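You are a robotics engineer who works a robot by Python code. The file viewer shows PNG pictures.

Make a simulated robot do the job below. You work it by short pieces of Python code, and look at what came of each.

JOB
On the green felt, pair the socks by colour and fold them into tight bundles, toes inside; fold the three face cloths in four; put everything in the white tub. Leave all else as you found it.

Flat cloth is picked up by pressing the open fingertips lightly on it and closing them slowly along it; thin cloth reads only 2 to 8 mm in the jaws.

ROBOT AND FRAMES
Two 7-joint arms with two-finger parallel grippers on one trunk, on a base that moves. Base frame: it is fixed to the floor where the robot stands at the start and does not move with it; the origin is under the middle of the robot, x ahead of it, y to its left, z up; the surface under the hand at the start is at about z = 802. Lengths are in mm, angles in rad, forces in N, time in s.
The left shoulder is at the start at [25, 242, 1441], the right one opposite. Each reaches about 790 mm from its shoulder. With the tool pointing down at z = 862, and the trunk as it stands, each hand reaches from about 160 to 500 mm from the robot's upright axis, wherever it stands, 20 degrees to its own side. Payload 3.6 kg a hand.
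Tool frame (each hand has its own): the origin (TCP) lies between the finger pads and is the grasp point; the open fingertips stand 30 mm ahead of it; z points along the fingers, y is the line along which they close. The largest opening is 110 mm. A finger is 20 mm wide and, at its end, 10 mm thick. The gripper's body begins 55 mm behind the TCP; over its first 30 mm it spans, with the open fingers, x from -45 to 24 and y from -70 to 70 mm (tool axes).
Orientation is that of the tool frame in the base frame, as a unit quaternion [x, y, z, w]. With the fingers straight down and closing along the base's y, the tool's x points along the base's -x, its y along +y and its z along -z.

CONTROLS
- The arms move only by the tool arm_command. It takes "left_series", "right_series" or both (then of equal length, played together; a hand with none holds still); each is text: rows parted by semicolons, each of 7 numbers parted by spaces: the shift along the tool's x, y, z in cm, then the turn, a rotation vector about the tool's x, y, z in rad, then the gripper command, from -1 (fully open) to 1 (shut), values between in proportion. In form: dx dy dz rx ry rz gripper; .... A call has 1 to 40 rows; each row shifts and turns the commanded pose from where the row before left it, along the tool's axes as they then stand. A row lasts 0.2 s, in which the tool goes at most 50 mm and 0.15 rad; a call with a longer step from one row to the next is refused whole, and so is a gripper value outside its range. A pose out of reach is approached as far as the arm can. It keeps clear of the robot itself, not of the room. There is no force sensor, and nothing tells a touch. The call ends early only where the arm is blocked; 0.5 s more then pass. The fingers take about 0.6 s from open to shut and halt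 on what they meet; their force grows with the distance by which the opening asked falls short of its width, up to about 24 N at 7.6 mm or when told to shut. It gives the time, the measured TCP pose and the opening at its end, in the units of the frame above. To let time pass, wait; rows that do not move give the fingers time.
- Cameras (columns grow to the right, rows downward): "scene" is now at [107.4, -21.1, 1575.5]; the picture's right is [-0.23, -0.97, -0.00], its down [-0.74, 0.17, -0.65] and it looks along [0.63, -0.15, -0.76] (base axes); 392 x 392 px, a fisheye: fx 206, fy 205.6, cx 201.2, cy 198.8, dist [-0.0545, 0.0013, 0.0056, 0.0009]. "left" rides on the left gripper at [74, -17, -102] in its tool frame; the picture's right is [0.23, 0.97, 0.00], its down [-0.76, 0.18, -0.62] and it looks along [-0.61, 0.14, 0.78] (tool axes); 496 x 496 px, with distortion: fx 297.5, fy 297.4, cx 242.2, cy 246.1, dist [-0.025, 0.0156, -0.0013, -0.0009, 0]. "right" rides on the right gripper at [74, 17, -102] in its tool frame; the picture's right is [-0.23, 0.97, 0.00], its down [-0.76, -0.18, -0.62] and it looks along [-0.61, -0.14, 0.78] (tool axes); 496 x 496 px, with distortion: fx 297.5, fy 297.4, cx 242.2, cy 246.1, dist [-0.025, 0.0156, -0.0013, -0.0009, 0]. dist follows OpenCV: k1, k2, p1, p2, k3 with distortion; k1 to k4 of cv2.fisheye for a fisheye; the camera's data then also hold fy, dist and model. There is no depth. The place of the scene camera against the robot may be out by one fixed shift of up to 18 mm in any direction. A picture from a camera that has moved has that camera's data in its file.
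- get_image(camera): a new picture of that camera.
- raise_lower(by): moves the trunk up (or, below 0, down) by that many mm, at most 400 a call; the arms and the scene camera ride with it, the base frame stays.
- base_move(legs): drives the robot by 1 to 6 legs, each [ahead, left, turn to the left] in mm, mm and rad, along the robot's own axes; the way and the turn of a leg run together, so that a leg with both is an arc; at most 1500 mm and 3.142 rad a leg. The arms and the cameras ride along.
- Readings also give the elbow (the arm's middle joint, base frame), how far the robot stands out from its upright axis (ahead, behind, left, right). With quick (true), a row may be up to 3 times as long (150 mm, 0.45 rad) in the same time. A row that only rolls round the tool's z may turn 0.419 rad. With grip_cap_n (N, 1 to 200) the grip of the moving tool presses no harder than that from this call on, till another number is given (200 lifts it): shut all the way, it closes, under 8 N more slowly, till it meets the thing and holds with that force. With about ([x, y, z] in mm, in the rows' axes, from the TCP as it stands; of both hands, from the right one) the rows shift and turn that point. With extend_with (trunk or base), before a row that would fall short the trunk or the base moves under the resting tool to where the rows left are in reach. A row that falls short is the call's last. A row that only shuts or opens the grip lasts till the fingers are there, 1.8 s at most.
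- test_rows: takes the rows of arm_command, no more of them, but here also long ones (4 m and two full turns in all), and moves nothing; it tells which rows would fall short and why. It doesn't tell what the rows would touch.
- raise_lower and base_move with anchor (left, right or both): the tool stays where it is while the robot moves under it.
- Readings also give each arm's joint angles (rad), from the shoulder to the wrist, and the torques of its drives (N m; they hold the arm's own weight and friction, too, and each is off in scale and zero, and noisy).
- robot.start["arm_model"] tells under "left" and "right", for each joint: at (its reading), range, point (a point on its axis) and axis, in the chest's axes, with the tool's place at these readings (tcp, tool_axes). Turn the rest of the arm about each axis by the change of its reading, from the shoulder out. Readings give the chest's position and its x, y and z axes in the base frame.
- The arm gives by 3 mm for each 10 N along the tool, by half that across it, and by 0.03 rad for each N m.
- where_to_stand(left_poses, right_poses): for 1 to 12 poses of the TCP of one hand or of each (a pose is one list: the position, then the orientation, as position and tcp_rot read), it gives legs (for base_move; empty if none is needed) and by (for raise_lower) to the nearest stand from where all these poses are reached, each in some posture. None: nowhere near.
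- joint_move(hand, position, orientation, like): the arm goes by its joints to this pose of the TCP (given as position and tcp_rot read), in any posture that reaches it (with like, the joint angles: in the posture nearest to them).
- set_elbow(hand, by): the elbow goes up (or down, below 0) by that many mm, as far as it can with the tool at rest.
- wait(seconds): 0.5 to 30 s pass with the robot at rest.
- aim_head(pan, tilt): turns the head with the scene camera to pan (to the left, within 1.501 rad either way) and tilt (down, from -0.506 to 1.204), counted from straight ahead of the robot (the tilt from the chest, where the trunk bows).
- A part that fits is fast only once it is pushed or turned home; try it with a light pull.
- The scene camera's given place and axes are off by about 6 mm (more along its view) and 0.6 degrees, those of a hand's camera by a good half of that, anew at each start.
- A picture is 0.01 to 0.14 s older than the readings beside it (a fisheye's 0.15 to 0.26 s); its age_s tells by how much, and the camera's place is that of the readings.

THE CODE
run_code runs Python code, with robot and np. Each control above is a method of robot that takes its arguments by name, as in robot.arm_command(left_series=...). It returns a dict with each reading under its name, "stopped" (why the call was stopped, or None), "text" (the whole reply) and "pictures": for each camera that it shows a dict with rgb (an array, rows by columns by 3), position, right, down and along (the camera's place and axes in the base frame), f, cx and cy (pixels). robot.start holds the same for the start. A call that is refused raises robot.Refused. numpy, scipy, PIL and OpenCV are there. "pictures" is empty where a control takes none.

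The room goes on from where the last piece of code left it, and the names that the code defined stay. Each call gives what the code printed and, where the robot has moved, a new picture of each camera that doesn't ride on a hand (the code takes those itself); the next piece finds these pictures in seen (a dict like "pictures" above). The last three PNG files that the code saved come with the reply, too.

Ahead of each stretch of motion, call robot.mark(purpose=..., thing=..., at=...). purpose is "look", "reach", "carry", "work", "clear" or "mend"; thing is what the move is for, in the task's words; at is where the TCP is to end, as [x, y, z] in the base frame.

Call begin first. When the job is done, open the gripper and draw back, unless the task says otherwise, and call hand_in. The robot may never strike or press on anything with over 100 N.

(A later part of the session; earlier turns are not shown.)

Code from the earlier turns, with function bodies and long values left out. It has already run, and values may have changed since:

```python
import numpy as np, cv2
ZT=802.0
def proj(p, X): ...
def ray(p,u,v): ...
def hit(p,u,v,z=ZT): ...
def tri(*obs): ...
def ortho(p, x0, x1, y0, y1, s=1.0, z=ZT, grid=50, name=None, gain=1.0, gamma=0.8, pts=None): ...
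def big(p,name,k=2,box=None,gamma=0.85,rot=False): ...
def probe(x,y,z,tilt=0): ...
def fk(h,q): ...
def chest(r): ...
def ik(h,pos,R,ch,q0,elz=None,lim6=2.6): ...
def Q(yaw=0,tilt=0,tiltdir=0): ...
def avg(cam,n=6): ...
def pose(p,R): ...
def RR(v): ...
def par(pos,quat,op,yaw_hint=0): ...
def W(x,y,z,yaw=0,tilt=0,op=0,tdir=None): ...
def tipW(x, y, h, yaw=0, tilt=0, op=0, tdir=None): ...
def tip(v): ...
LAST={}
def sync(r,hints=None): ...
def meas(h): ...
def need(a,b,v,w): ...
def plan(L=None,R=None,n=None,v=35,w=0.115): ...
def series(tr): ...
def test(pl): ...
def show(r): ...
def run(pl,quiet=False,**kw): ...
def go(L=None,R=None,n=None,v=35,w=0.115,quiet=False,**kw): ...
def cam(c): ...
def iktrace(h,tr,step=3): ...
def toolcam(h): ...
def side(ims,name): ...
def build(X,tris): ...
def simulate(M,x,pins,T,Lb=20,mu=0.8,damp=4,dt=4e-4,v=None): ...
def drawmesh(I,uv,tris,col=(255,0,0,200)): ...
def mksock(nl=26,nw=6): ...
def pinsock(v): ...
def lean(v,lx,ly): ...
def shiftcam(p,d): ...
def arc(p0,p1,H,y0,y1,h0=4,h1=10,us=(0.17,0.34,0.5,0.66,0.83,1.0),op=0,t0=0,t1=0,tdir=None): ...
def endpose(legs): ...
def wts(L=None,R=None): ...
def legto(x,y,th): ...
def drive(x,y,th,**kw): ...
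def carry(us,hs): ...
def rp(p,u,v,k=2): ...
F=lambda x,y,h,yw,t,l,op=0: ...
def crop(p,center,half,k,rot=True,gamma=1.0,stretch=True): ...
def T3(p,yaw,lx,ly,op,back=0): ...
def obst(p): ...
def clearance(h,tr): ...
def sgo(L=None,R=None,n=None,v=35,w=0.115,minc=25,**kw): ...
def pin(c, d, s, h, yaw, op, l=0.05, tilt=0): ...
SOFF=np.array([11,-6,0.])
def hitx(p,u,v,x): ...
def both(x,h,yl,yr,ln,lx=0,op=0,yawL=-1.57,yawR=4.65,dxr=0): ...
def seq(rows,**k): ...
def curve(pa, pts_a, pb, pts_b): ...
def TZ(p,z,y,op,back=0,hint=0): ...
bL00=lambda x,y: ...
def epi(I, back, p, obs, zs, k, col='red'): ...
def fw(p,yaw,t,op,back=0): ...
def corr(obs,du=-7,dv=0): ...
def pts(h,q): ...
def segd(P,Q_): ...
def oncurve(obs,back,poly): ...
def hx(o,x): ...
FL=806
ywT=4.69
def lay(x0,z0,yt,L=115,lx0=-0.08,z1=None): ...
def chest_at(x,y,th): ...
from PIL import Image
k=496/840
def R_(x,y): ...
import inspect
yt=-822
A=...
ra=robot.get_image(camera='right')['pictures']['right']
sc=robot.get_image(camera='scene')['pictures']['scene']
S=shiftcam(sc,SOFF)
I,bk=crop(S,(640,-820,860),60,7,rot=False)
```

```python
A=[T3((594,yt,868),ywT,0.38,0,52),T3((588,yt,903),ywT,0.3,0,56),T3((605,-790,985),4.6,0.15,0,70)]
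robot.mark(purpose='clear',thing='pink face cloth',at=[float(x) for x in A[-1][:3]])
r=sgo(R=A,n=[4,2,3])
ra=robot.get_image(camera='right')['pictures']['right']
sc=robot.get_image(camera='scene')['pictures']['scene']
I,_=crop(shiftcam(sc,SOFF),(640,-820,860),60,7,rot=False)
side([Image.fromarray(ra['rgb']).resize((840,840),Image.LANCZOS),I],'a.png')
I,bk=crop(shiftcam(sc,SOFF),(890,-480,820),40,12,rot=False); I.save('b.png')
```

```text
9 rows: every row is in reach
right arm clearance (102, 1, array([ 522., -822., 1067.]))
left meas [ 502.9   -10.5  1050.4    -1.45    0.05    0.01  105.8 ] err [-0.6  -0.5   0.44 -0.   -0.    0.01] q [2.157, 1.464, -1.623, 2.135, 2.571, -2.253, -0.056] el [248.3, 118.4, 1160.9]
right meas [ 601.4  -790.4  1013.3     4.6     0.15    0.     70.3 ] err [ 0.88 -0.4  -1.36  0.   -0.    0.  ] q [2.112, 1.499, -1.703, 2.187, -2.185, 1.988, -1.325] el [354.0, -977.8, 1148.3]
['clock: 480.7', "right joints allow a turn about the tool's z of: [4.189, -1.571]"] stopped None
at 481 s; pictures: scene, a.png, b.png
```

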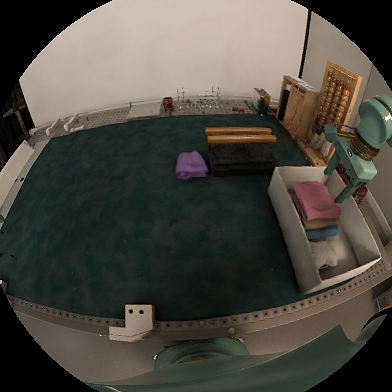

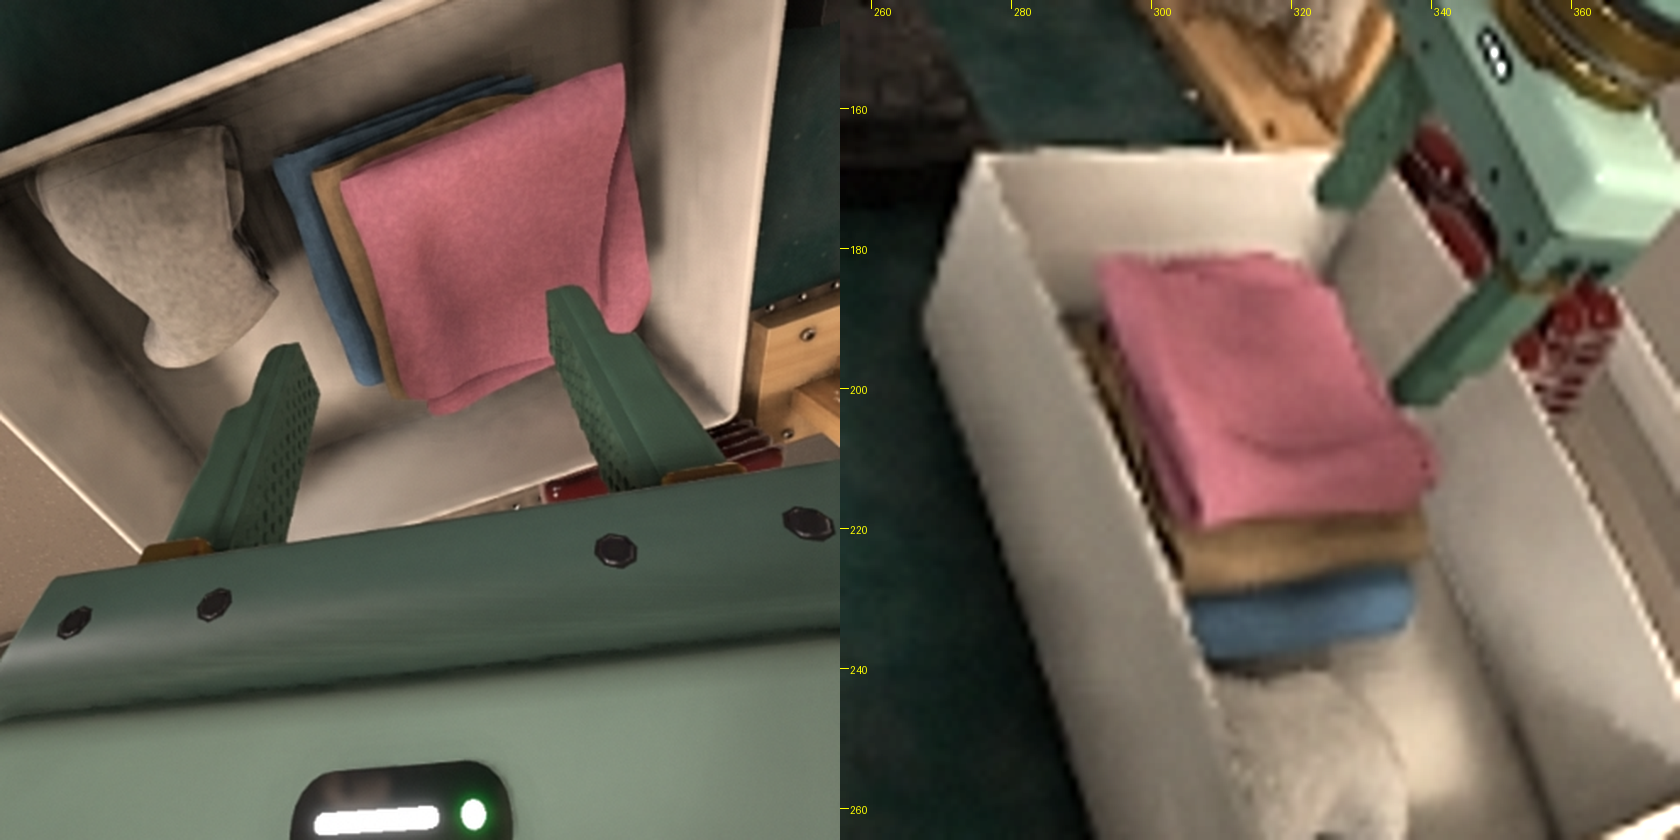

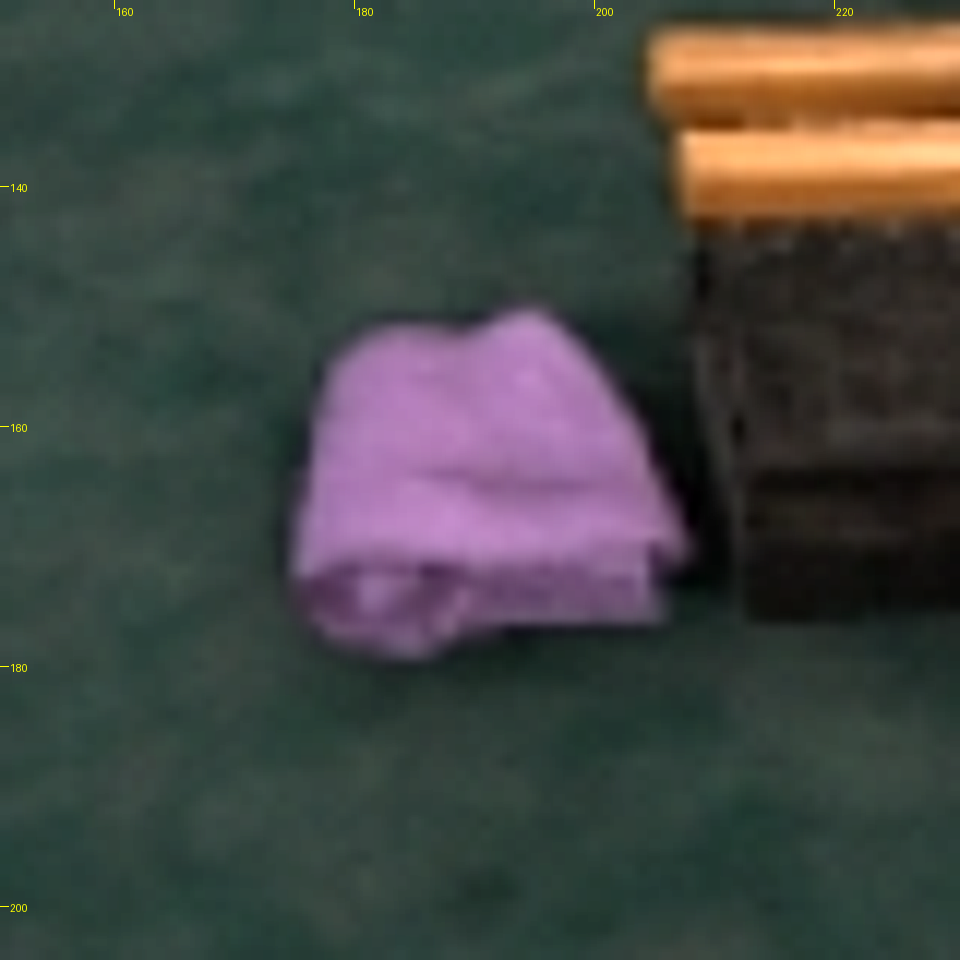

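```python
for yaw in (4.71,1.57):
  for lx in (0,0.1,0.2):
    P=T3((889,-477,ZT-2),yaw,lx,0,110)
    w=robot.where_to_stand(right_poses=[list(map(float,P[:3]))+list(map(float,RR(P).as_quat()))])
    print('R',yaw,lx,w['text'].replace('\n',' | ')[:300])
    w=robot.where_to_stand(left_poses=[list(map(float,P[:3]))+list(map(float,RR(P).as_quat()))])
    print('L',yaw,lx,w['text'].replace('\n',' | ')[:300])
q0=np.array(LAST['right_joint angles'])
for (x,y,th) in [(161.5,-443.7,0.104),(175,-443.7,0.104),(175,-443,0.4),(175,-400,0.5),(175,-350,0.4),(175,-300,0.2),(175,-443,0.7)]:
    ch=chest_at(x,y,th)
    out=[]
    for lx in (0,0.1,0.2,0.3):
        P=T3((889,-477,ZT-2),4.71,lx,0,110)
        q,e,el=ik('right',P[:3],RR(P),ch,q0); out.append((np.round(e,1),np.round(el)))
    print((x,y,th),out)
```

```text
R 4.71 0 legs: [[0.0, 0.0, 1.047]] | by: 0.0
L 4.71 0 legs: [[0.0, 0.0, -1.047]] | by: -100.0
R 4.71 0.1 legs: [[0.0, 0.0, 1.047]] | by: 0.0
L 4.71 0.1 legs: [[0.0, 0.0, -1.047]] | by: 0.0
R 4.71 0.2 legs: [[0.0, 0.0, 0.524]] | by: 0.0
L 4.71 0.2 legs: [[0.0, 0.0, -1.047]] | by: 0.0
R 1.57 0 legs: [[0.0, 0.0, 1.047]] | by: 0.0
L 1.57 0 legs: [[0.0, 0.0, -1.047]] | by: -100.0
R 1.57 0.1 legs: [[0.0, 0.0, 1.047]] | by: 0.0
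L 1.57 0.1 legs: [[0.0, 0.0, -1.047]] | by: 0.0
R 1.57 0.2 legs: [[0.0, 0.0, 0.524]] | by: 0.0
L 1.57 0.2 legs: [[0.0, 0.0, -1.047]] | by: 0.0
(161.5, -443.7, 0.104) [(np.float64(39.2), array([ 567., -579., 1078.])), (np.float64(24.5), array([ 565., -576., 1076.])), (np.float64(10.0), array([ 564., -573., 1074.])), (np.float64(0.0), array([ 573., -608., 1071.]))]
(175, -443.7, 0.104) [(np.float64(29.9), array([ 580., -577., 1078.])), (np.float64(15.1), array([ 578., -574., 1076.])), (np.float64(0.6), array([ 577., -571., 1074.])), (np.float64(0.0), array([ 591., -638., 1071.]))]
(175, -443, 0.4) [(np.float64(0.0), array([ 657., -639., 1082.])), (np.float64(0.0), array([ 655., -664., 1083.])), (np.float64(0.0), array([ 652., -682., 1082.])), (np.float64(0.0), array([ 649., -697., 1080.]))]
(175, -400, 0.5) [(np.float64(0.0), array([ 666., -647., 1092.])), (np.float64(0.0), array([ 661., -666., 1094.])), (np.float64(0.0), array([ 655., -681., 1095.])), (np.float64(0.0), array([ 650., -693., 1094.]))]
(175, -350, 0.4) [(np.float64(0.0), array([ 647., -620., 1089.])), (np.float64(0.0), array([ 640., -642., 1091.])), (np.float64(0.0), array([ 633., -659., 1091.])), (np.float64(0.0), array([ 626., -673., 1091.]))]
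(175, -300, 0.2) [(np.float64(0.0), array([ 615., -548., 1080.])), (np.float64(0.0), array([ 608., -590., 1081.])), (np.float64(0.0), array([ 600., -616., 1081.])), (np.float64(0.0), array([ 592., -636., 1079.]))]
(175, -443, 0.7) [(np.float64(0.0), array([ 691., -670., 1105.])), (np.float64(0.0), array([ 686., -684., 1108.])), (np.float64(0.0), array([ 681., -696., 1110.])), (np.float64(0.0), array([ 676., -705., 1110.]))]
at 481 s; pictures: scene
```

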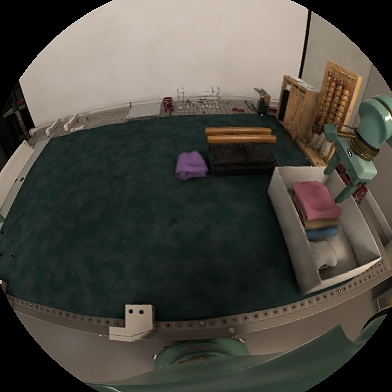

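```python
q0=np.array(LAST['right_joint angles'])
for (x,y,th) in [(161.5,-443.7,0.4),(161.5,-443.7,0.45),(161.5,-443.7,0.5),(161.5,-420,0.45),(161.5,-400,0.4),(161.5,-380,0.35)]:
    ch=chest_at(x,y,th)
    out=[]
    for P in (T3((889,-477,ZT-2),4.71,0,0,110),T3((889,-477,ZT+100),4.71,0,0,110),T3((497,-885,980),4.69,0,0,110),T3((497,-885,815),4.69,0,0,110)):
        q,e,el=ik('right',P[:3],RR(P),ch,q0); out.append((float(np.round(e,1)),np.round(el).tolist(),np.round(q,2).tolist()))
    print((x,y,th)); [print('   ',o) for o in out]
print(robot.start['arm_model']['right'] if False else [j['range'] for j in robot.start['arm_model']['right']['joints']] if 'joints' in robot.start['arm_model']['right'] else robot.start['arm_model']['right'].keys())
for nm,pt,z in [('floor near edge',(70,305),FL),('floor near edge2',(190,455),FL),('floor right edge',(330,440),FL),('white end',(175,368),820),('white corner',(277,293),825),('blue corner',(368,385),815),('rim near',(135,550),900),('rim right',(440,522),900)]:
    print(nm,hit(*R_(*pt),z))
```

```text
(161.5, -443.7, 0.4)
    (0.0, [643.0, -618.0, 1080.0], [1.57, 0.45, -1.61, 0.67, -2.07, 1.63, -1.43])
    (0.0, [648.0, -637.0, 1136.0], [1.77, 0.52, -1.66, 0.81, -2.09, 1.83, -1.46])
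    (0.0, [213.0, -918.0, 1151.0], [1.73, 2.46, -1.33, 2.26, -2.15, 2.14, -2.07])
    (0.0, [220.0, -920.0, 1112.0], [1.83, 2.44, -1.96, 2.22, -2.29, 1.58, -1.79])
(161.5, -443.7, 0.45)
    (0.0, [653.0, -632.0, 1083.0], [1.57, 0.57, -1.62, 0.8, -2.06, 1.61, -1.37])
    (0.0, [656.0, -649.0, 1138.0], [1.78, 0.63, -1.66, 0.92, -2.09, 1.83, -1.41])
    (0.0, [215.0, -906.0, 1137.0], [1.79, 2.54, -1.34, 2.25, -2.22, 2.22, -2.16])
    (0.0, [221.0, -908.0, 1118.0], [1.8, 2.51, -1.95, 2.21, -2.27, 1.55, -1.82])
(161.5, -443.7, 0.5)
    (0.0, [660.0, -642.0, 1086.0], [1.57, 0.68, -1.62, 0.91, -2.06, 1.6, -1.32])
    (0.0, [663.0, -657.0, 1139.0], [1.78, 0.74, -1.67, 1.02, -2.09, 1.82, -1.37])
    (9.6, [242.0, -901.0, 1094.0], [1.97, 2.54, -1.35, 2.21, -2.56, 2.6, -2.44])
    (0.0, [238.0, -901.0, 1164.0], [1.61, 2.54, -1.94, 2.2, -2.11, 1.32, -1.75])
(161.5, -420, 0.45)
    (0.0, [651.0, -629.0, 1085.0], [1.57, 0.64, -1.62, 0.86, -2.06, 1.61, -1.37])
    (0.0, [654.0, -645.0, 1139.0], [1.78, 0.7, -1.67, 0.97, -2.08, 1.82, -1.42])
    (0.0, [215.0, -882.0, 1133.0], [1.81, 2.54, -1.35, 2.17, -2.27, 2.25, -2.26])
    (0.0, [218.0, -883.0, 1114.0], [1.82, 2.52, -1.93, 2.13, -2.25, 1.57, -1.92])
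(161.5, -400, 0.4)
    (0.0, [642.0, -615.0, 1083.0], [1.57, 0.58, -1.62, 0.79, -2.06, 1.61, -1.43])
    (0.0, [645.0, -632.0, 1138.0], [1.78, 0.64, -1.67, 0.91, -2.08, 1.82, -1.47])
    (0.0, [210.0, -872.0, 1160.0], [1.69, 2.47, -1.34, 2.11, -2.14, 2.09, -2.21])
    (0.0, [218.0, -875.0, 1111.0], [1.83, 2.45, -1.93, 2.08, -2.24, 1.58, -1.95])
(161.5, -380, 0.35)
    (0.0, [633.0, -598.0, 1082.0], [1.57, 0.51, -1.62, 0.7, -2.05, 1.62, -1.51])
    (0.0, [636.0, -617.0, 1137.0], [1.77, 0.58, -1.67, 0.84, -2.08, 1.83, -1.54])
    (0.0, [211.0, -865.0, 1160.0], [1.69, 2.39, -1.34, 2.06, -2.15, 2.1, -2.23])
    (0.0, [218.0, -867.0, 1110.0], [1.85, 2.36, -1.93, 2.02, -2.23, 1.58, -1.98])
dict_keys(['at', 'range', 'point', 'axis', 'slides', 'tcp', 'tool_axes'])
floor near edge [ 411.36 -777.14  806.  ]
floor near edge2 [ 406.53 -905.35  806.  ]
floor right edge [ 506.32 -937.87  806.  ]
white end [ 448.29 -832.99  820.  ]
white corner [ 532.39 -812.14  825.  ]
blue corner [ 554.16 -899.03  815.  ]
rim near [ 399.04 -897.19  900.  ]
rim right [ 571.67 -962.39  900.  ]
at 481 s; pictures: none, as the robot has not moved
```

```python
H=T3((886,-472,ZT+85),4.71,0.03,0,110)
robot.mark(purpose='reach',thing='purple sock bundle',at=[float(x) for x in T3((889,-477,ZT-2),4.71,0,0,110)[:3]])
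r=drive(161.5,-435,0.41)
print(meas('right'))
r=sgo(R=[T3((820,-520,ZT+150),4.75,0.08,0,105),H],v=[36,26])
ra=robot.get_image(camera='right')['pictures']['right']
sc=robot.get_image(camera='scene')['pictures']['scene']
I,_=crop(shiftcam(sc,SOFF),(890,-480,840),40,12,rot=False)
side([Image.fromarray(ra['rgb']).resize((992,992),Image.LANCZOS),I],'a.png')
```

```text
[162.1, -432.9, 0.404]
left meas [ 360.2    81.3  1051.5    -1.15    0.05    0.02  105.8 ] err [0. 0. 0. 0. 0. 0.] q [2.157, 1.464, -1.623, 2.135, 2.571, -2.253, -0.056] el [78.2, 130.8, 1162.0]
right meas [ 683.6  -633.9  1013.      4.9     0.14    0.05   70.3 ] err [0. 0. 0. 0. 0. 0.] q [2.112, 1.499, -1.703, 2.187, -2.185, 1.988, -1.325] el [504.0, -882.0, 1150.7]
['clock: 482.5'] stopped None
[ 683.6  -633.9  1013.      4.9     0.14    0.05   70.3 ]
10 rows: every row is in reach
right arm clearance (168, 10, array([ 649., -645., 1133.]))
left meas [ 360.3    81.4  1051.5    -1.15    0.05    0.02  105.8 ] err [0.1 0.1 0.  0.  0.  0. ] q [2.157, 1.464, -1.623, 2.135, 2.571, -2.253, -0.056] el [78.2, 130.8, 1162.0]
right meas [ 886.2  -473.1   917.8     4.71    0.03   -0.    108.6 ] err [ 1.1  -1.1   0.81 -0.   -0.   -0.  ] q [1.761, 0.581, -1.688, 0.918, -2.058, 1.751, -1.367] el [648.6, -647.5, 1132.4]
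['clock: 485.1', "right joints allow a turn about the tool's z of: [4.538, -1.571]"] stopped None
at 485 s; pictures: scene, a.png
```

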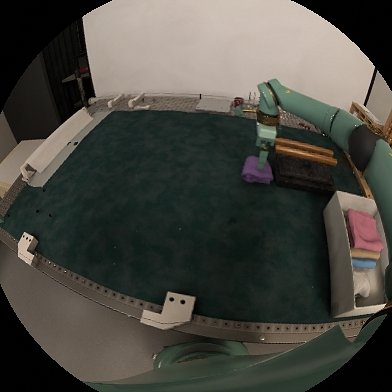

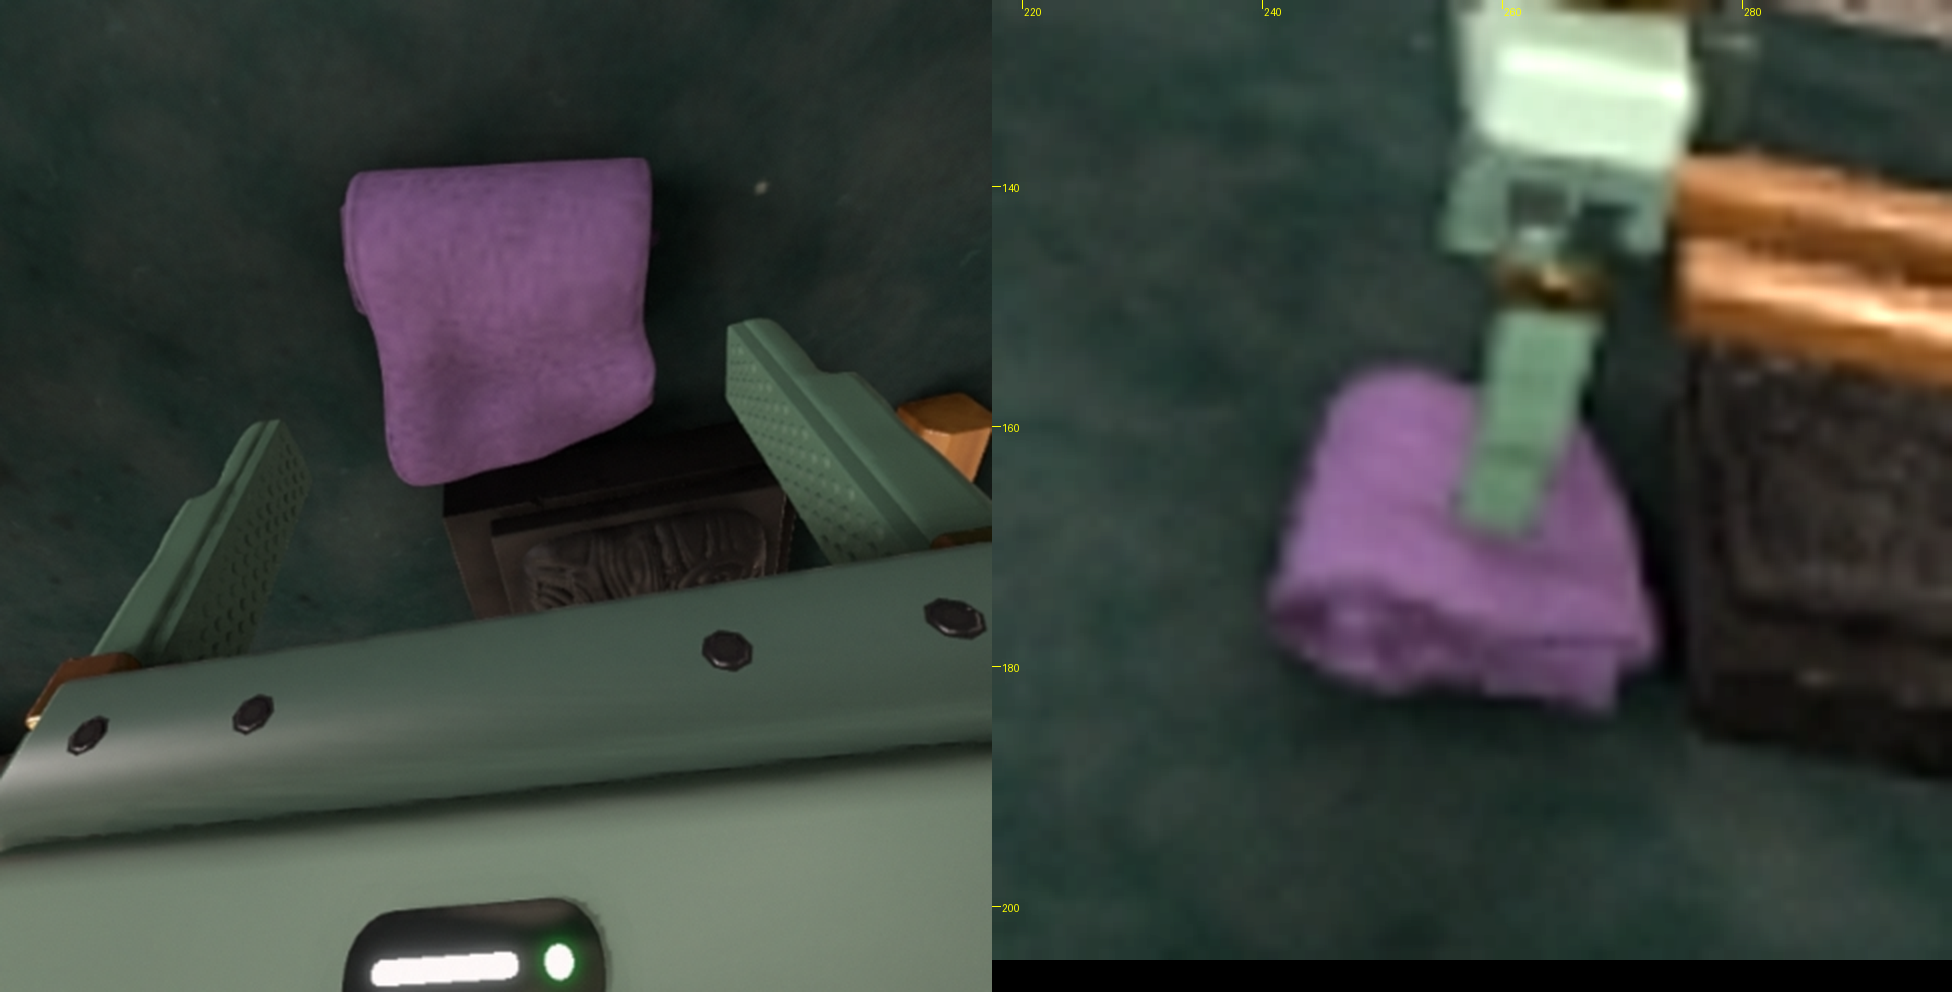

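```python
def R2(x,y,du=-6): return corr((ra,x/2-0.25,y/2-0.25),du)
S=shiftcam(sc,SOFF); I,bk=crop(S,(890,-480,840),40,12,rot=False)
print('near fold corner',tri(R2(355,176),bk(1272-992,600)))
print('near open corner',tri(R2(405,483),bk(1655-992,645)))
print('far fold corner',tri(R2(645,160),bk(1345-992,385)))
for nm,pt in [('fold near',(355,176)),('fold far',(645,160)),('near 1',(342,215)),('near 2',(357,305)),('near3',(378,350)),('near4',(388,440)),('open near',(410,484)),('open far',(652,400)),('far1',(654,370)),('far2',(643,320)),('far3',(650,220))]:
    print(nm,[hit(*R2(*pt),z)[:2].round(0) for z in (808,820,835)])
print('box',[hit(*R2(*pt),z).round(0) for pt,z in [((443,485),802),((443,515),835),((725,425),802)]])
# where are the finger tips in this picture
v=meas('right'); Rm=RR(v)
for sy in (-54.3,54.3):
    for sx in (-10,10):
        p=v[:3]+Rm.apply([sx,sy,30]); print(sy,sx,p.round(0),proj(ra,p)[0]*2)
I2,_=crop(ra,(890,-475,820),110,4.5,rot=False,gamma=0.8); I2.save('a.png')
```

```text
near fold corner (array([ 857.16, -424.87,  818.35]), [0.6214977136593236, 0.6214977136594476])
near open corner (array([ 840.51, -527.53,  837.55]), [0.021249132230821786, 0.0212491322308925])
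far fold corner (array([ 941.59, -440.42,  831.56]), [1.1361518410490636, 1.1361518410490101])
fold near [array([ 855., -427.]), array([ 858., -425.]), array([ 861., -423.])]
fold far [array([ 946., -444.]), array([ 944., -442.]), array([ 941., -439.])]
near 1 [array([ 846., -437.]), array([ 849., -435.]), array([ 853., -432.])]
near 2 [array([ 840., -467.]), array([ 843., -463.]), array([ 848., -458.])]
near3 [array([ 841., -485.]), array([ 845., -480.]), array([ 849., -474.])]
near4 [array([ 831., -525.]), array([ 835., -518.]), array([ 840., -509.])]
open near [array([ 833., -549.]), array([ 836., -541.]), array([ 841., -530.])]
open far [array([ 942., -533.]), array([ 940., -525.]), array([ 937., -516.])]
far1 [array([ 944., -519.]), array([ 941., -513.]), array([ 938., -504.])]
far2 [array([ 941., -498.]), array([ 939., -492.]), array([ 936., -485.])]
far3 [array([ 946., -463.]), array([ 944., -459.]), array([ 941., -455.])]
box [array([ 845., -558.,  802.]), array([ 849., -549.,  835.]), array([ 973., -557.,  802.])]
-54.3 -10 [ 833. -483.  886.] [296.48 470.08]
-54.3 10 [ 833. -463.  886.] [264.02 409.  ]
54.3 -10 [ 941. -483.  889.] [696.76 390.67]
54.3 10 [ 941. -463.  889.] [695.52 315.99]
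at 485 s; pictures: a.png
```

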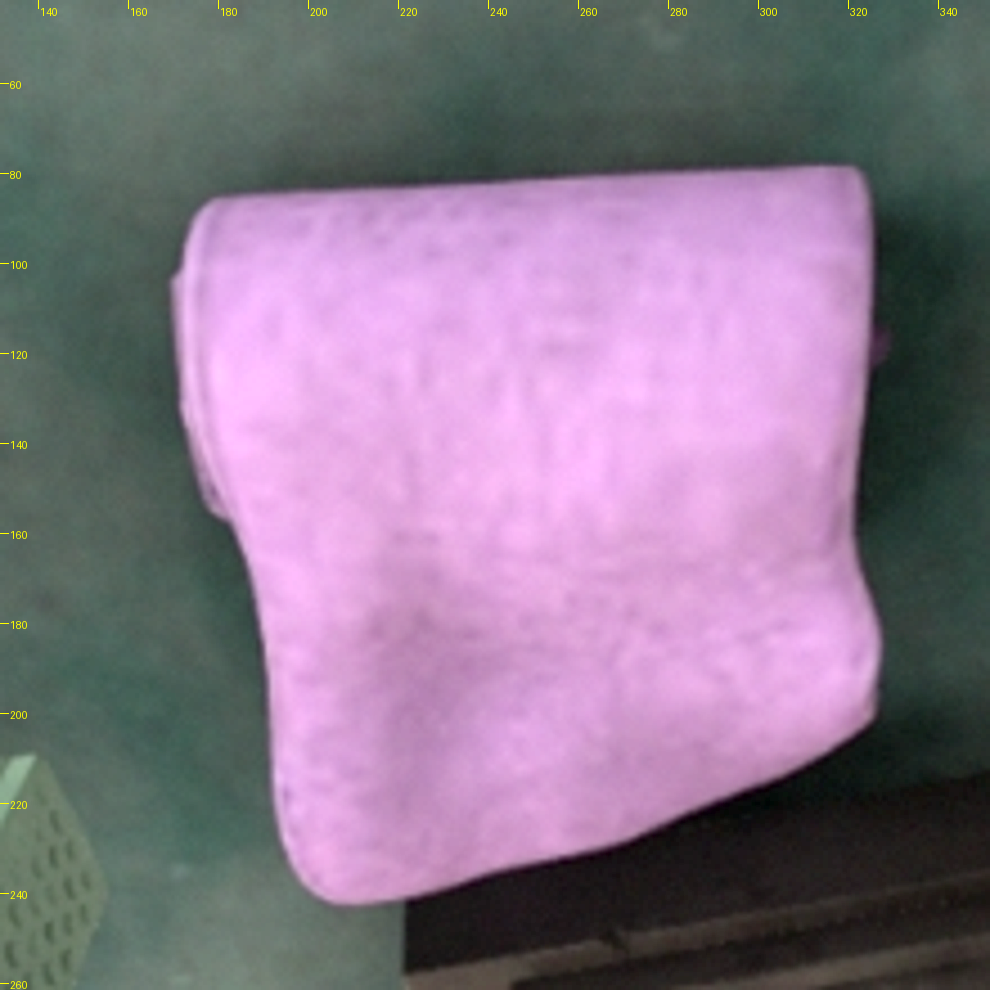

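```python
ywP=4.60; cP=(888,-479)
r=sgo(R=[T3((cP[0],cP[1],ZT+40),ywP,0,0,110),T3((cP[0],cP[1],ZT+10),ywP,0,0,110),T3((cP[0],cP[1],ZT-2.5),ywP,0,0,110)],v=[22,15,9])
ra=robot.get_image(camera='right')['pictures']['right']
sc=robot.get_image(camera='scene')['pictures']['scene']
I,_=crop(shiftcam(sc,SOFF),(890,-480,830),40,12,rot=False)
side([Image.fromarray(ra['rgb']).resize((992,992),Image.LANCZOS),I],'a.png')
```

```text
7 rows: every row is in reach
right arm clearance (115, 7, array([ 888., -479., 1020.]))
left meas [ 359.9    81.5  1051.4    -1.15    0.05    0.02  105.8 ] err [-0.3  0.2 -0.1  0.   0.   0. ] q [2.157, 1.464, -1.623, 2.135, 2.571, -2.251, -0.056] el [78.2, 130.8, 1162.0]
right meas [ 888.  -479.9  831.7    4.6   -0.    -0.   107.9] err [ 0.  -0.9  2.2 -0.  -0.  -0. ] q [1.59, 0.506, -1.656, 0.735, -2.028, 1.609, -1.3] el [646.4, -621.8, 1084.4]
['clock: 487.0', "right joints allow a turn about the tool's z of: [4.363, -1.745]"] stopped None
at 487 s; pictures: scene, a.png
```

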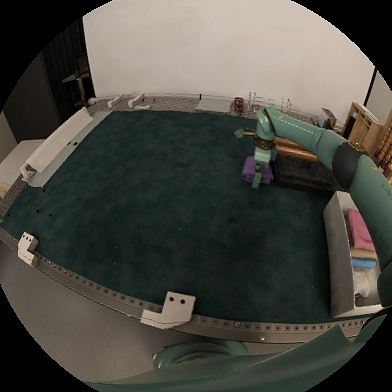

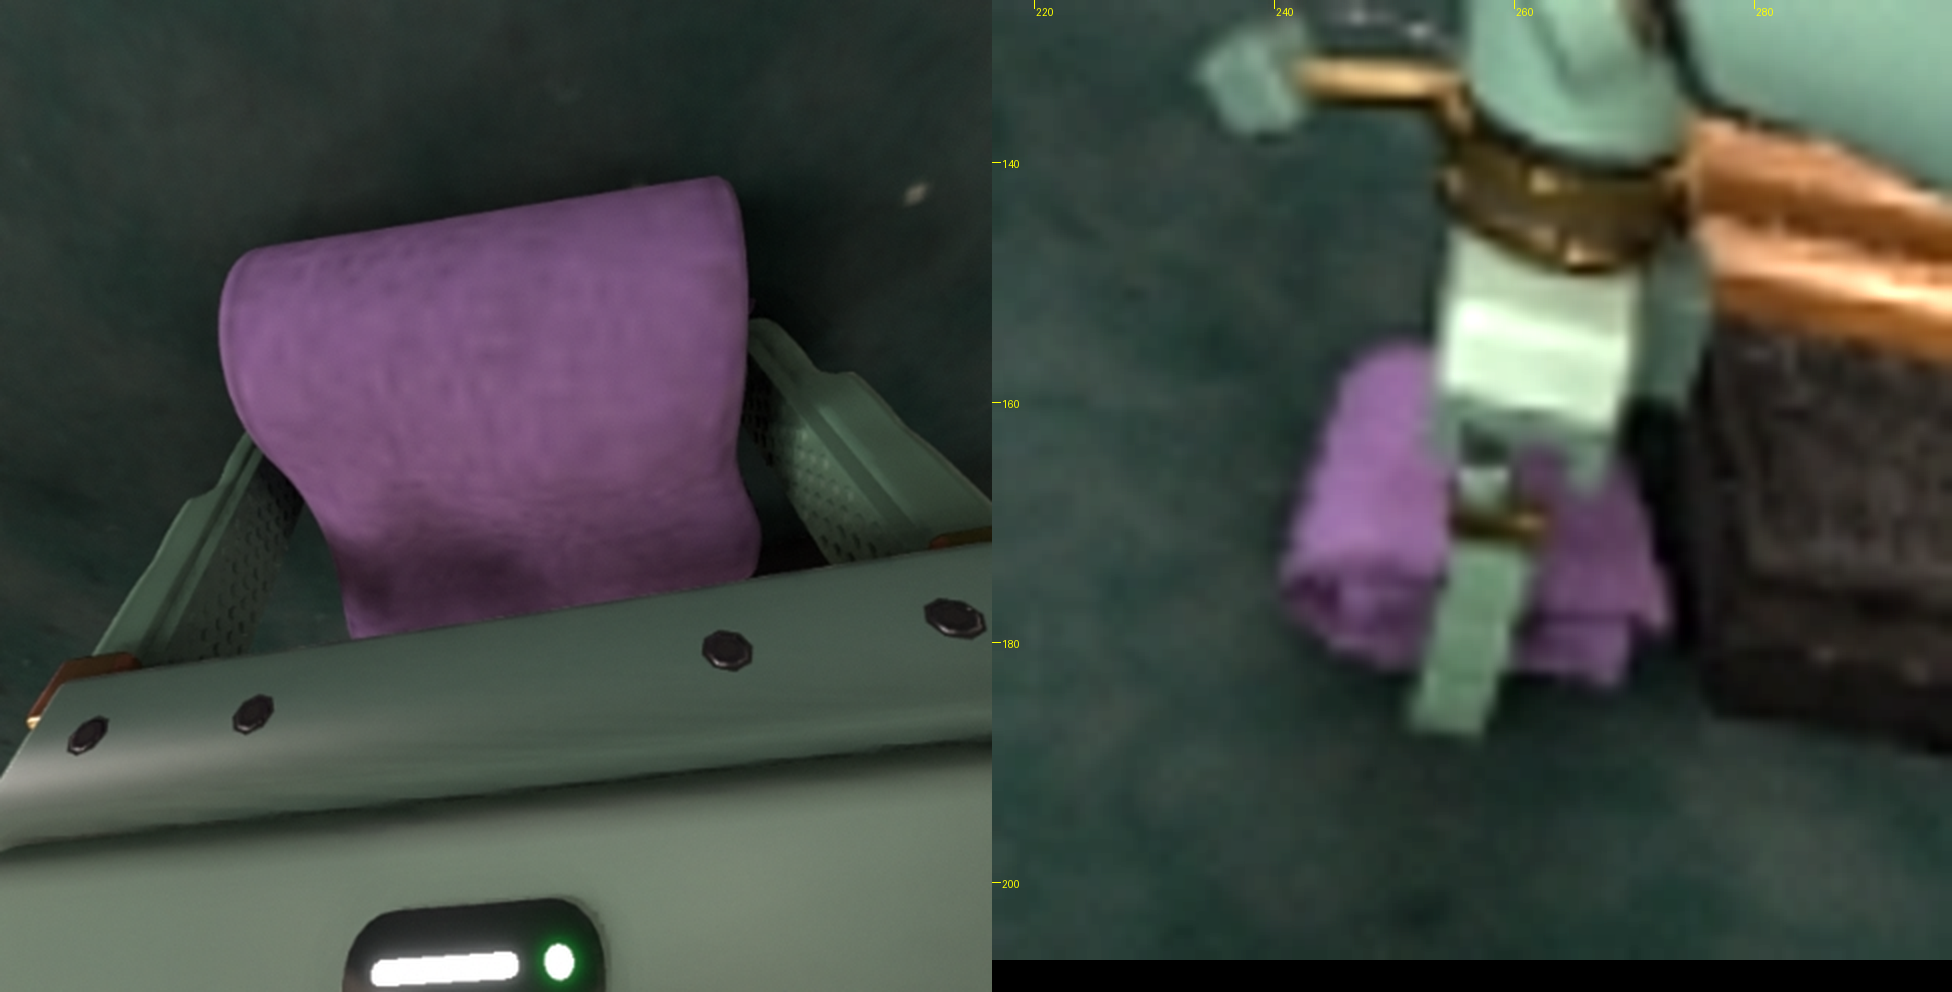

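```python
r=sgo(R=[T3((cP[0],cP[1],ZT-2),ywP,0,0,0)],n=[8],grip_cap_n=14)
print(r['right_opening'])
ra=robot.get_image(camera='right')['pictures']['right']
sc=robot.get_image(camera='scene')['pictures']['scene']
I,_=crop(shiftcam(sc,SOFF),(890,-480,830),40,12,rot=False)
side([Image.fromarray(ra['rgb']).resize((992,992),Image.LANCZOS),I],'a.png')
```

```text
8 rows: every row is in reach
right arm clearance (115, 7, array([ 888., -479., 1020.]))
left meas [ 359.9    81.4  1051.5    -1.15    0.05    0.02  105.8 ] err [-0.3  0.1  0.   0.   0.   0. ] q [2.157, 1.464, -1.623, 2.135, 2.571, -2.253, -0.056] el [78.2, 130.8, 1162.0]
right meas [ 889.1 -480.2  831.9    4.6    0.     0.    26.6] err [ 1.1 -1.2  1.9  0.   0.   0. ] q [1.59, 0.504, -1.655, 0.733, -2.026, 1.607, -1.3] el [646.4, -621.8, 1084.4]
['clock: 491.1', "right joints allow a turn about the tool's z of: [4.363, -1.745]"] stopped None
26.6
at 491 s; pictures: scene, a.png
```

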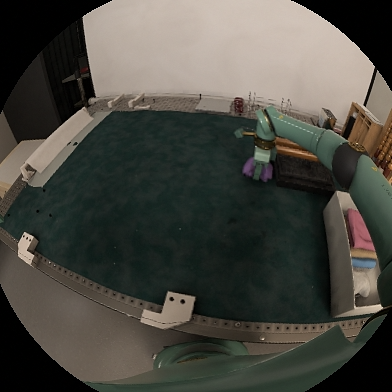

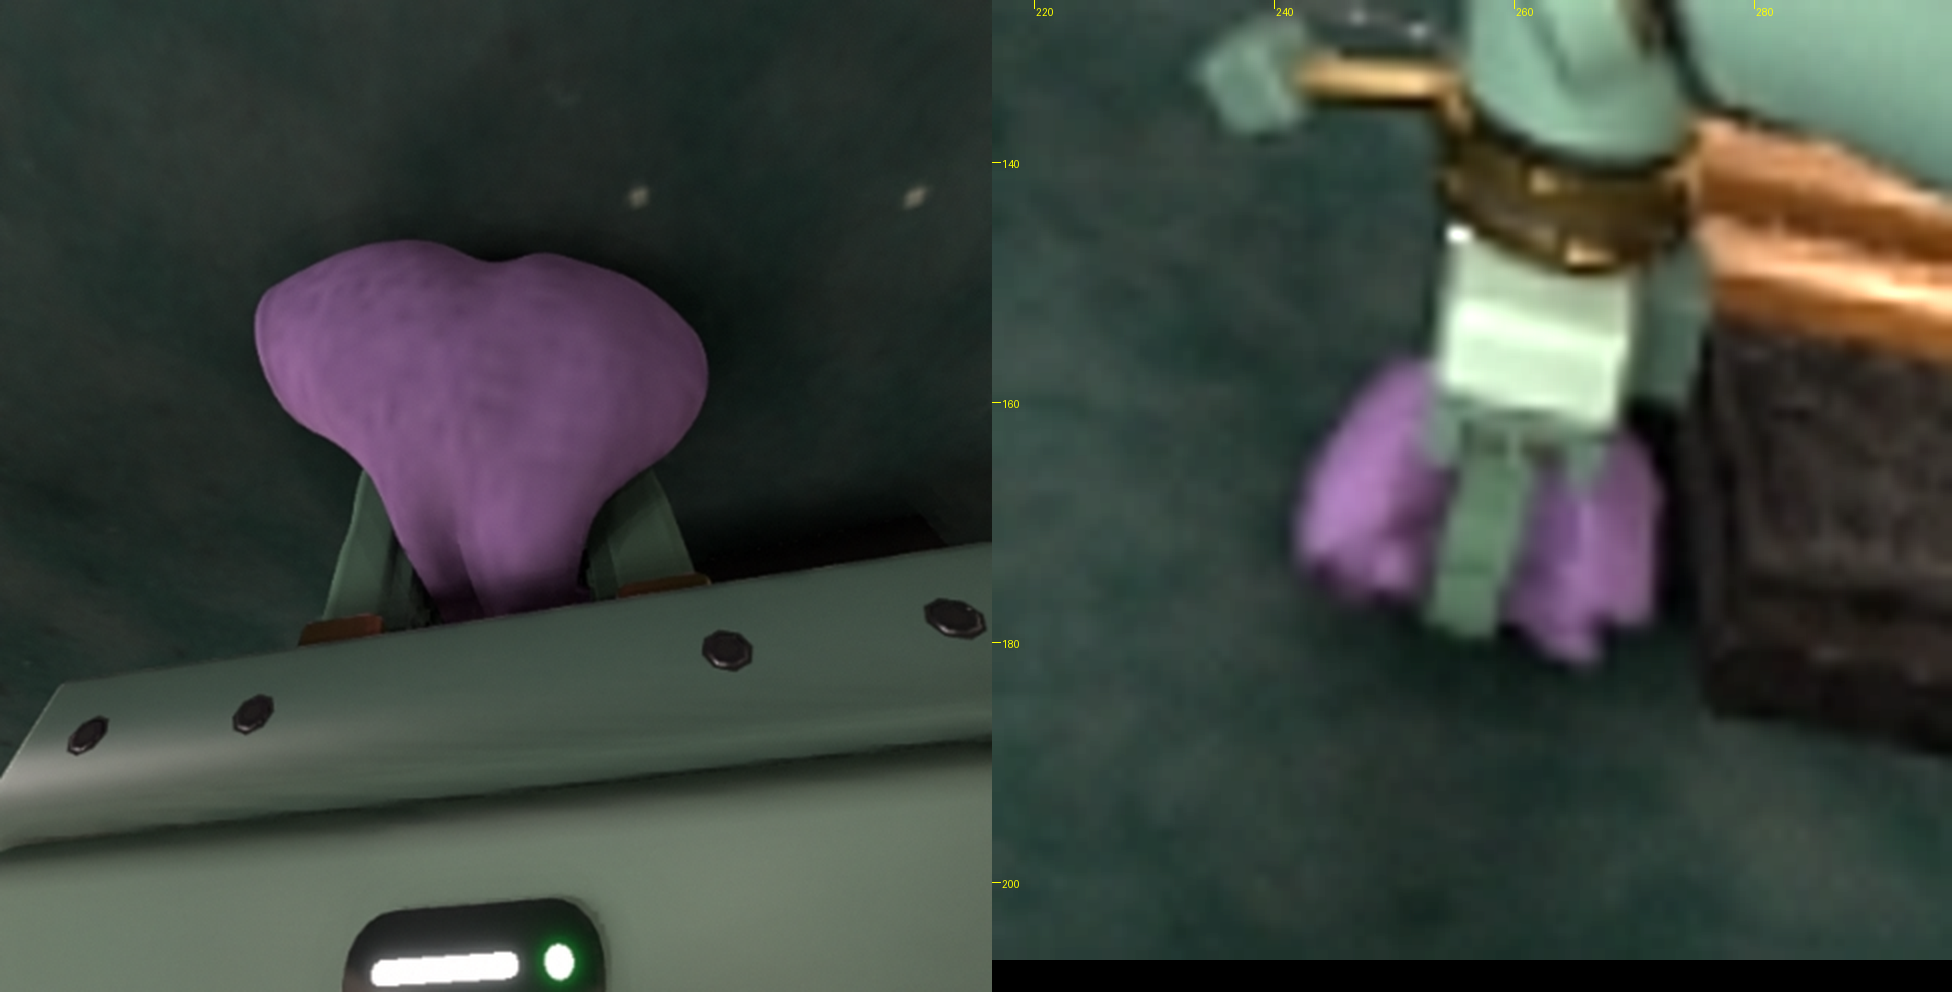

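```python
robot.mark(purpose='carry',thing='purple sock bundle',at=[492.,-884.,846.])
r=sgo(R=[T3((cP[0]-2,cP[1]+3,ZT+25),ywP,0,0,0),T3((cP[0]-14,cP[1]+2,ZT+85),ywP,0,0,0)],v=[14,24])
print(r['right_opening'])
ra=robot.get_image(camera='right')['pictures']['right']
sc=robot.get_image(camera='scene')['pictures']['scene']
I,_=crop(shiftcam(sc,SOFF),(875,-478,880),40,12,rot=False)
side([Image.fromarray(ra['rgb']).resize((992,992),Image.LANCZOS),I],'a.png')
```

```text
5 rows: every row is in reach
right arm clearance (115, 0, array([ 888., -479., 1020.]))
left meas [ 360.5    81.5  1051.3    -1.15    0.05    0.02  105.8 ] err [ 0.3  0.2 -0.2  0.   0.   0. ] q [2.157, 1.464, -1.623, 2.135, 2.573, -2.253, -0.056] el [78.2, 130.8, 1162.0]
right meas [ 874.3 -479.3  915.5    4.6    0.    -0.    21. ] err [ 0.3 -2.3 -1.5  0.   0.  -0. ] q [1.766, 0.623, -1.695, 0.997, -2.053, 1.768, -1.232] el [646.1, -658.1, 1134.6]
['clock: 492.9', "right joints allow a turn about the tool's z of: [4.538, -1.745]"] stopped None
21.0
at 493 s; pictures: scene, a.png
```

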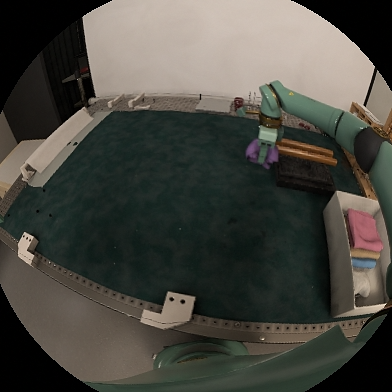

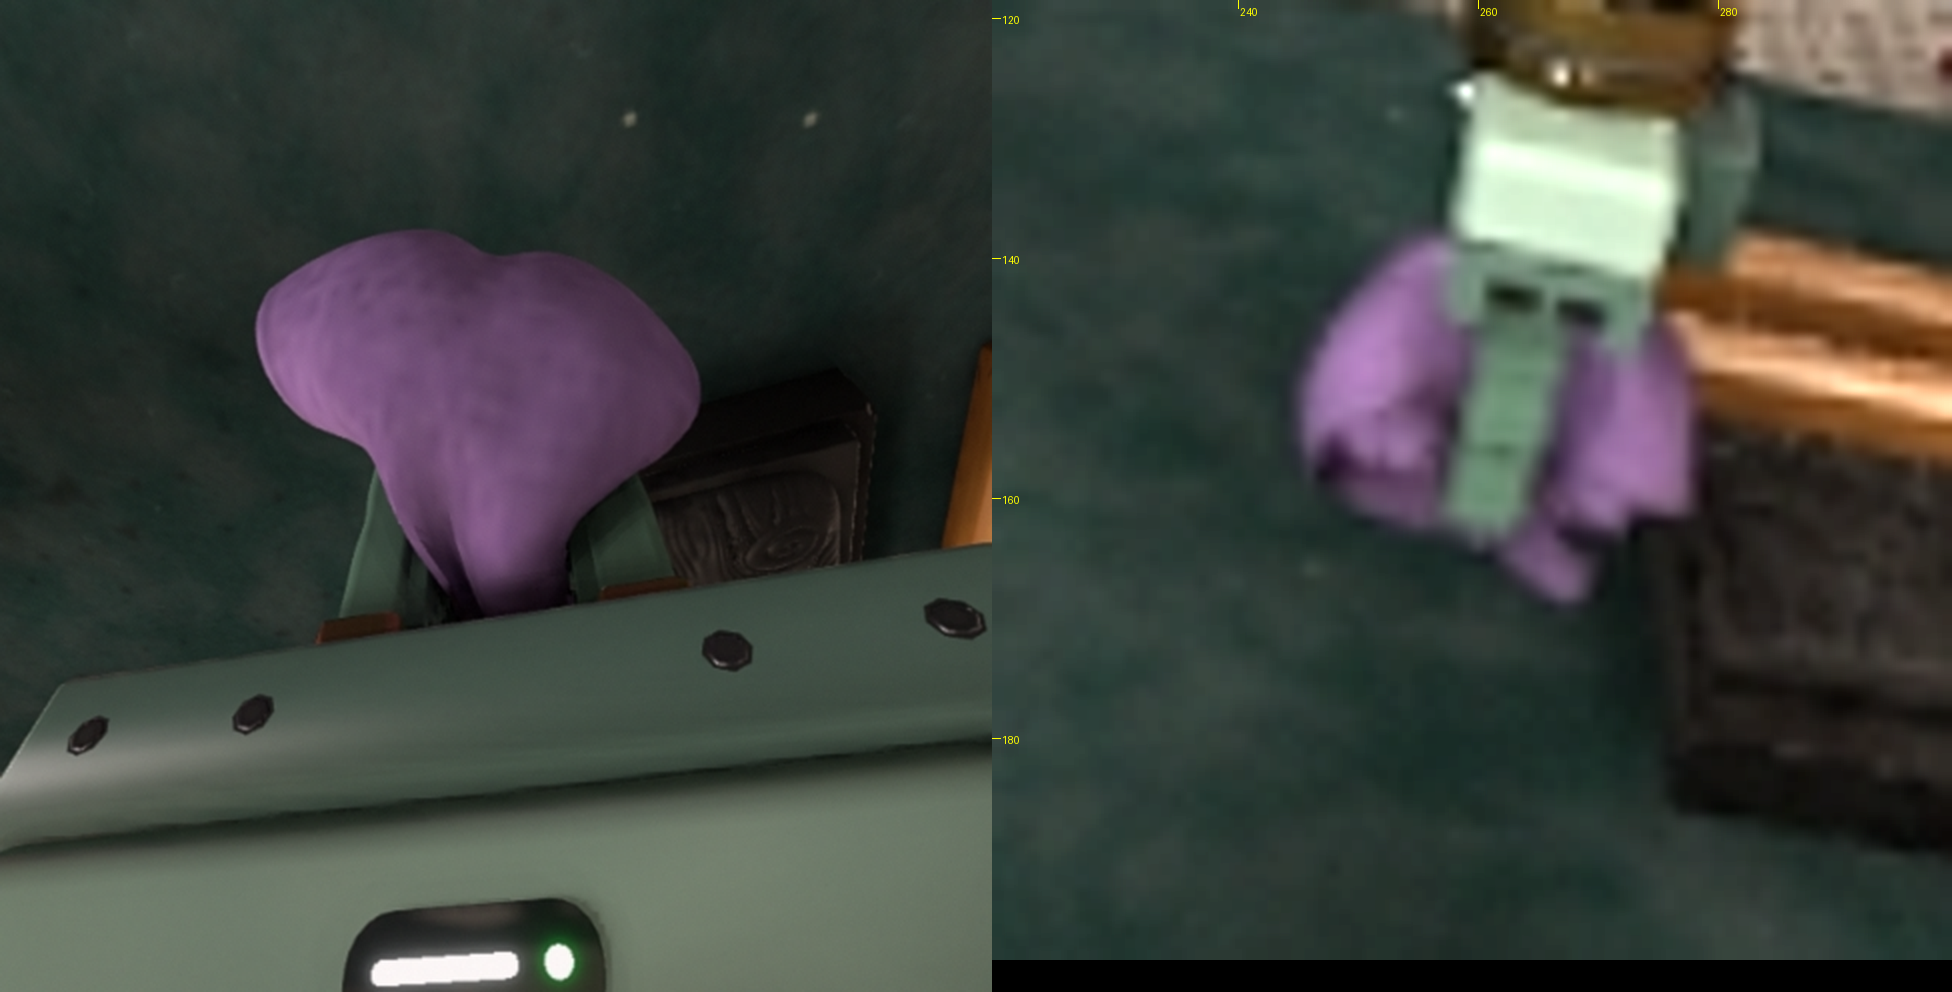

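```python
A=[T3((790,-560,965),4.62,0,0,0),T3((620,-760,975),4.66,0,0,0),T3((500,-880,955),4.69,0,0,0)]
B=[T3((492,-884,900),4.69,0,0,0),T3((492,-884,814),4.69,0,0,0)]
pl=plan(None,A+B,None,32,0.115); t=test(pl); print(clearance('right',pl['right'])); iktrace('right',pl['right'])
```

```text
25 rows: every row is in reach
(69, 25, array([ 492., -884., 1034.]))
0 [ 874.  -477.   917.     4.6] [ 1.76  0.62 -1.69  0.98 -2.05  1.77 -1.24] err 0.0 el [ 648. -656. 1134.]
3 [ 824.6  -524.29  975.89    4.61] [ 1.91  0.88 -1.71  1.39 -2.08  1.9  -1.16] err 0.0 el [ 626. -735. 1166.]
6 [ 772.12 -579.6   997.13    4.62] [ 2.    1.12 -1.72  1.7  -2.11  1.98 -1.15] err 0.0 el [ 588. -803. 1171.]
9 [ 716.5  -645.82 1001.96    4.64] [ 2.07  1.39 -1.73  1.95 -2.17  2.07 -1.23] err 0.0 el [ 530. -865. 1158.]
12 [ 658.89 -715.86 1004.52    4.65] [ 2.1   1.69 -1.68  2.13 -2.28  2.23 -1.45] err 0.0 el [ 453. -910. 1132.]
15 [ 598.43 -783.01 1004.47    4.67] [ 2.01  2.   -1.53  2.24 -2.35  2.34 -1.73] err 0.0 el [ 362. -930. 1114.]
18 [ 527.79 -855.37  996.26    4.68] [ 1.92  2.34 -1.44  2.27 -2.34  2.3  -2.05] err 0.0 el [ 256. -920. 1112.]
21 [ 494.5  -882.8   962.8     4.69] [ 1.94  2.49 -1.54  2.27 -2.37  2.2  -2.15] err 0.0 el [ 211. -903. 1099.]
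24 [ 492.   -884.    873.12    4.69] [ 2.    2.54 -1.87  2.23 -2.44  1.9  -2.03] err 0.0 el [ 203. -894. 1072.]
25 [ 492.   -884.    844.      4.69] [ 2.03  2.54 -1.98  2.2  -2.46  1.81 -1.99] err 0.0 el [ 204. -893. 1064.]
at 493 s; pictures: scene
```

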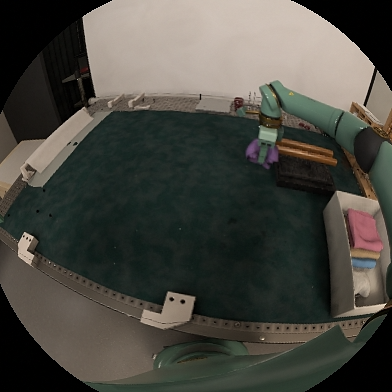

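```python
r=sgo(R=A,v=[32,36,28])
ra=robot.get_image(camera='right')['pictures']['right']
sc=robot.get_image(camera='scene')['pictures']['scene']
I,_=crop(shiftcam(sc,SOFF),(520,-840,880),45,11,rot=False)
side([Image.fromarray(ra['rgb']).resize((992,992),Image.LANCZOS),I],'a.png')
```

```text
20 rows: every row is in reach
right arm clearance (149, 14, array([ 367., -930., 1114.]))
left meas [ 360.2    81.2  1051.5    -1.15    0.05    0.02  105.8 ] err [ 0.  -0.1  0.   0.   0.   0. ] q [2.155, 1.464, -1.623, 2.135, 2.567, -2.25, -0.058] el [79.0, 130.4, 1161.2]
right meas [ 502.4  -880.3   985.5     4.69   -0.      0.     21.  ] err [ 2.4 -0.3  0.5 -0.  -0.   0. ] q [1.892, 2.452, -1.456, 2.253, -2.325, 2.239, -2.14] el [216.8, -910.2, 1112.4]
['clock: 497.5', "right joints allow a turn about the tool's z of: [5.585, -1.047]"] stopped None
at 497 s; pictures: scene, a.png
```

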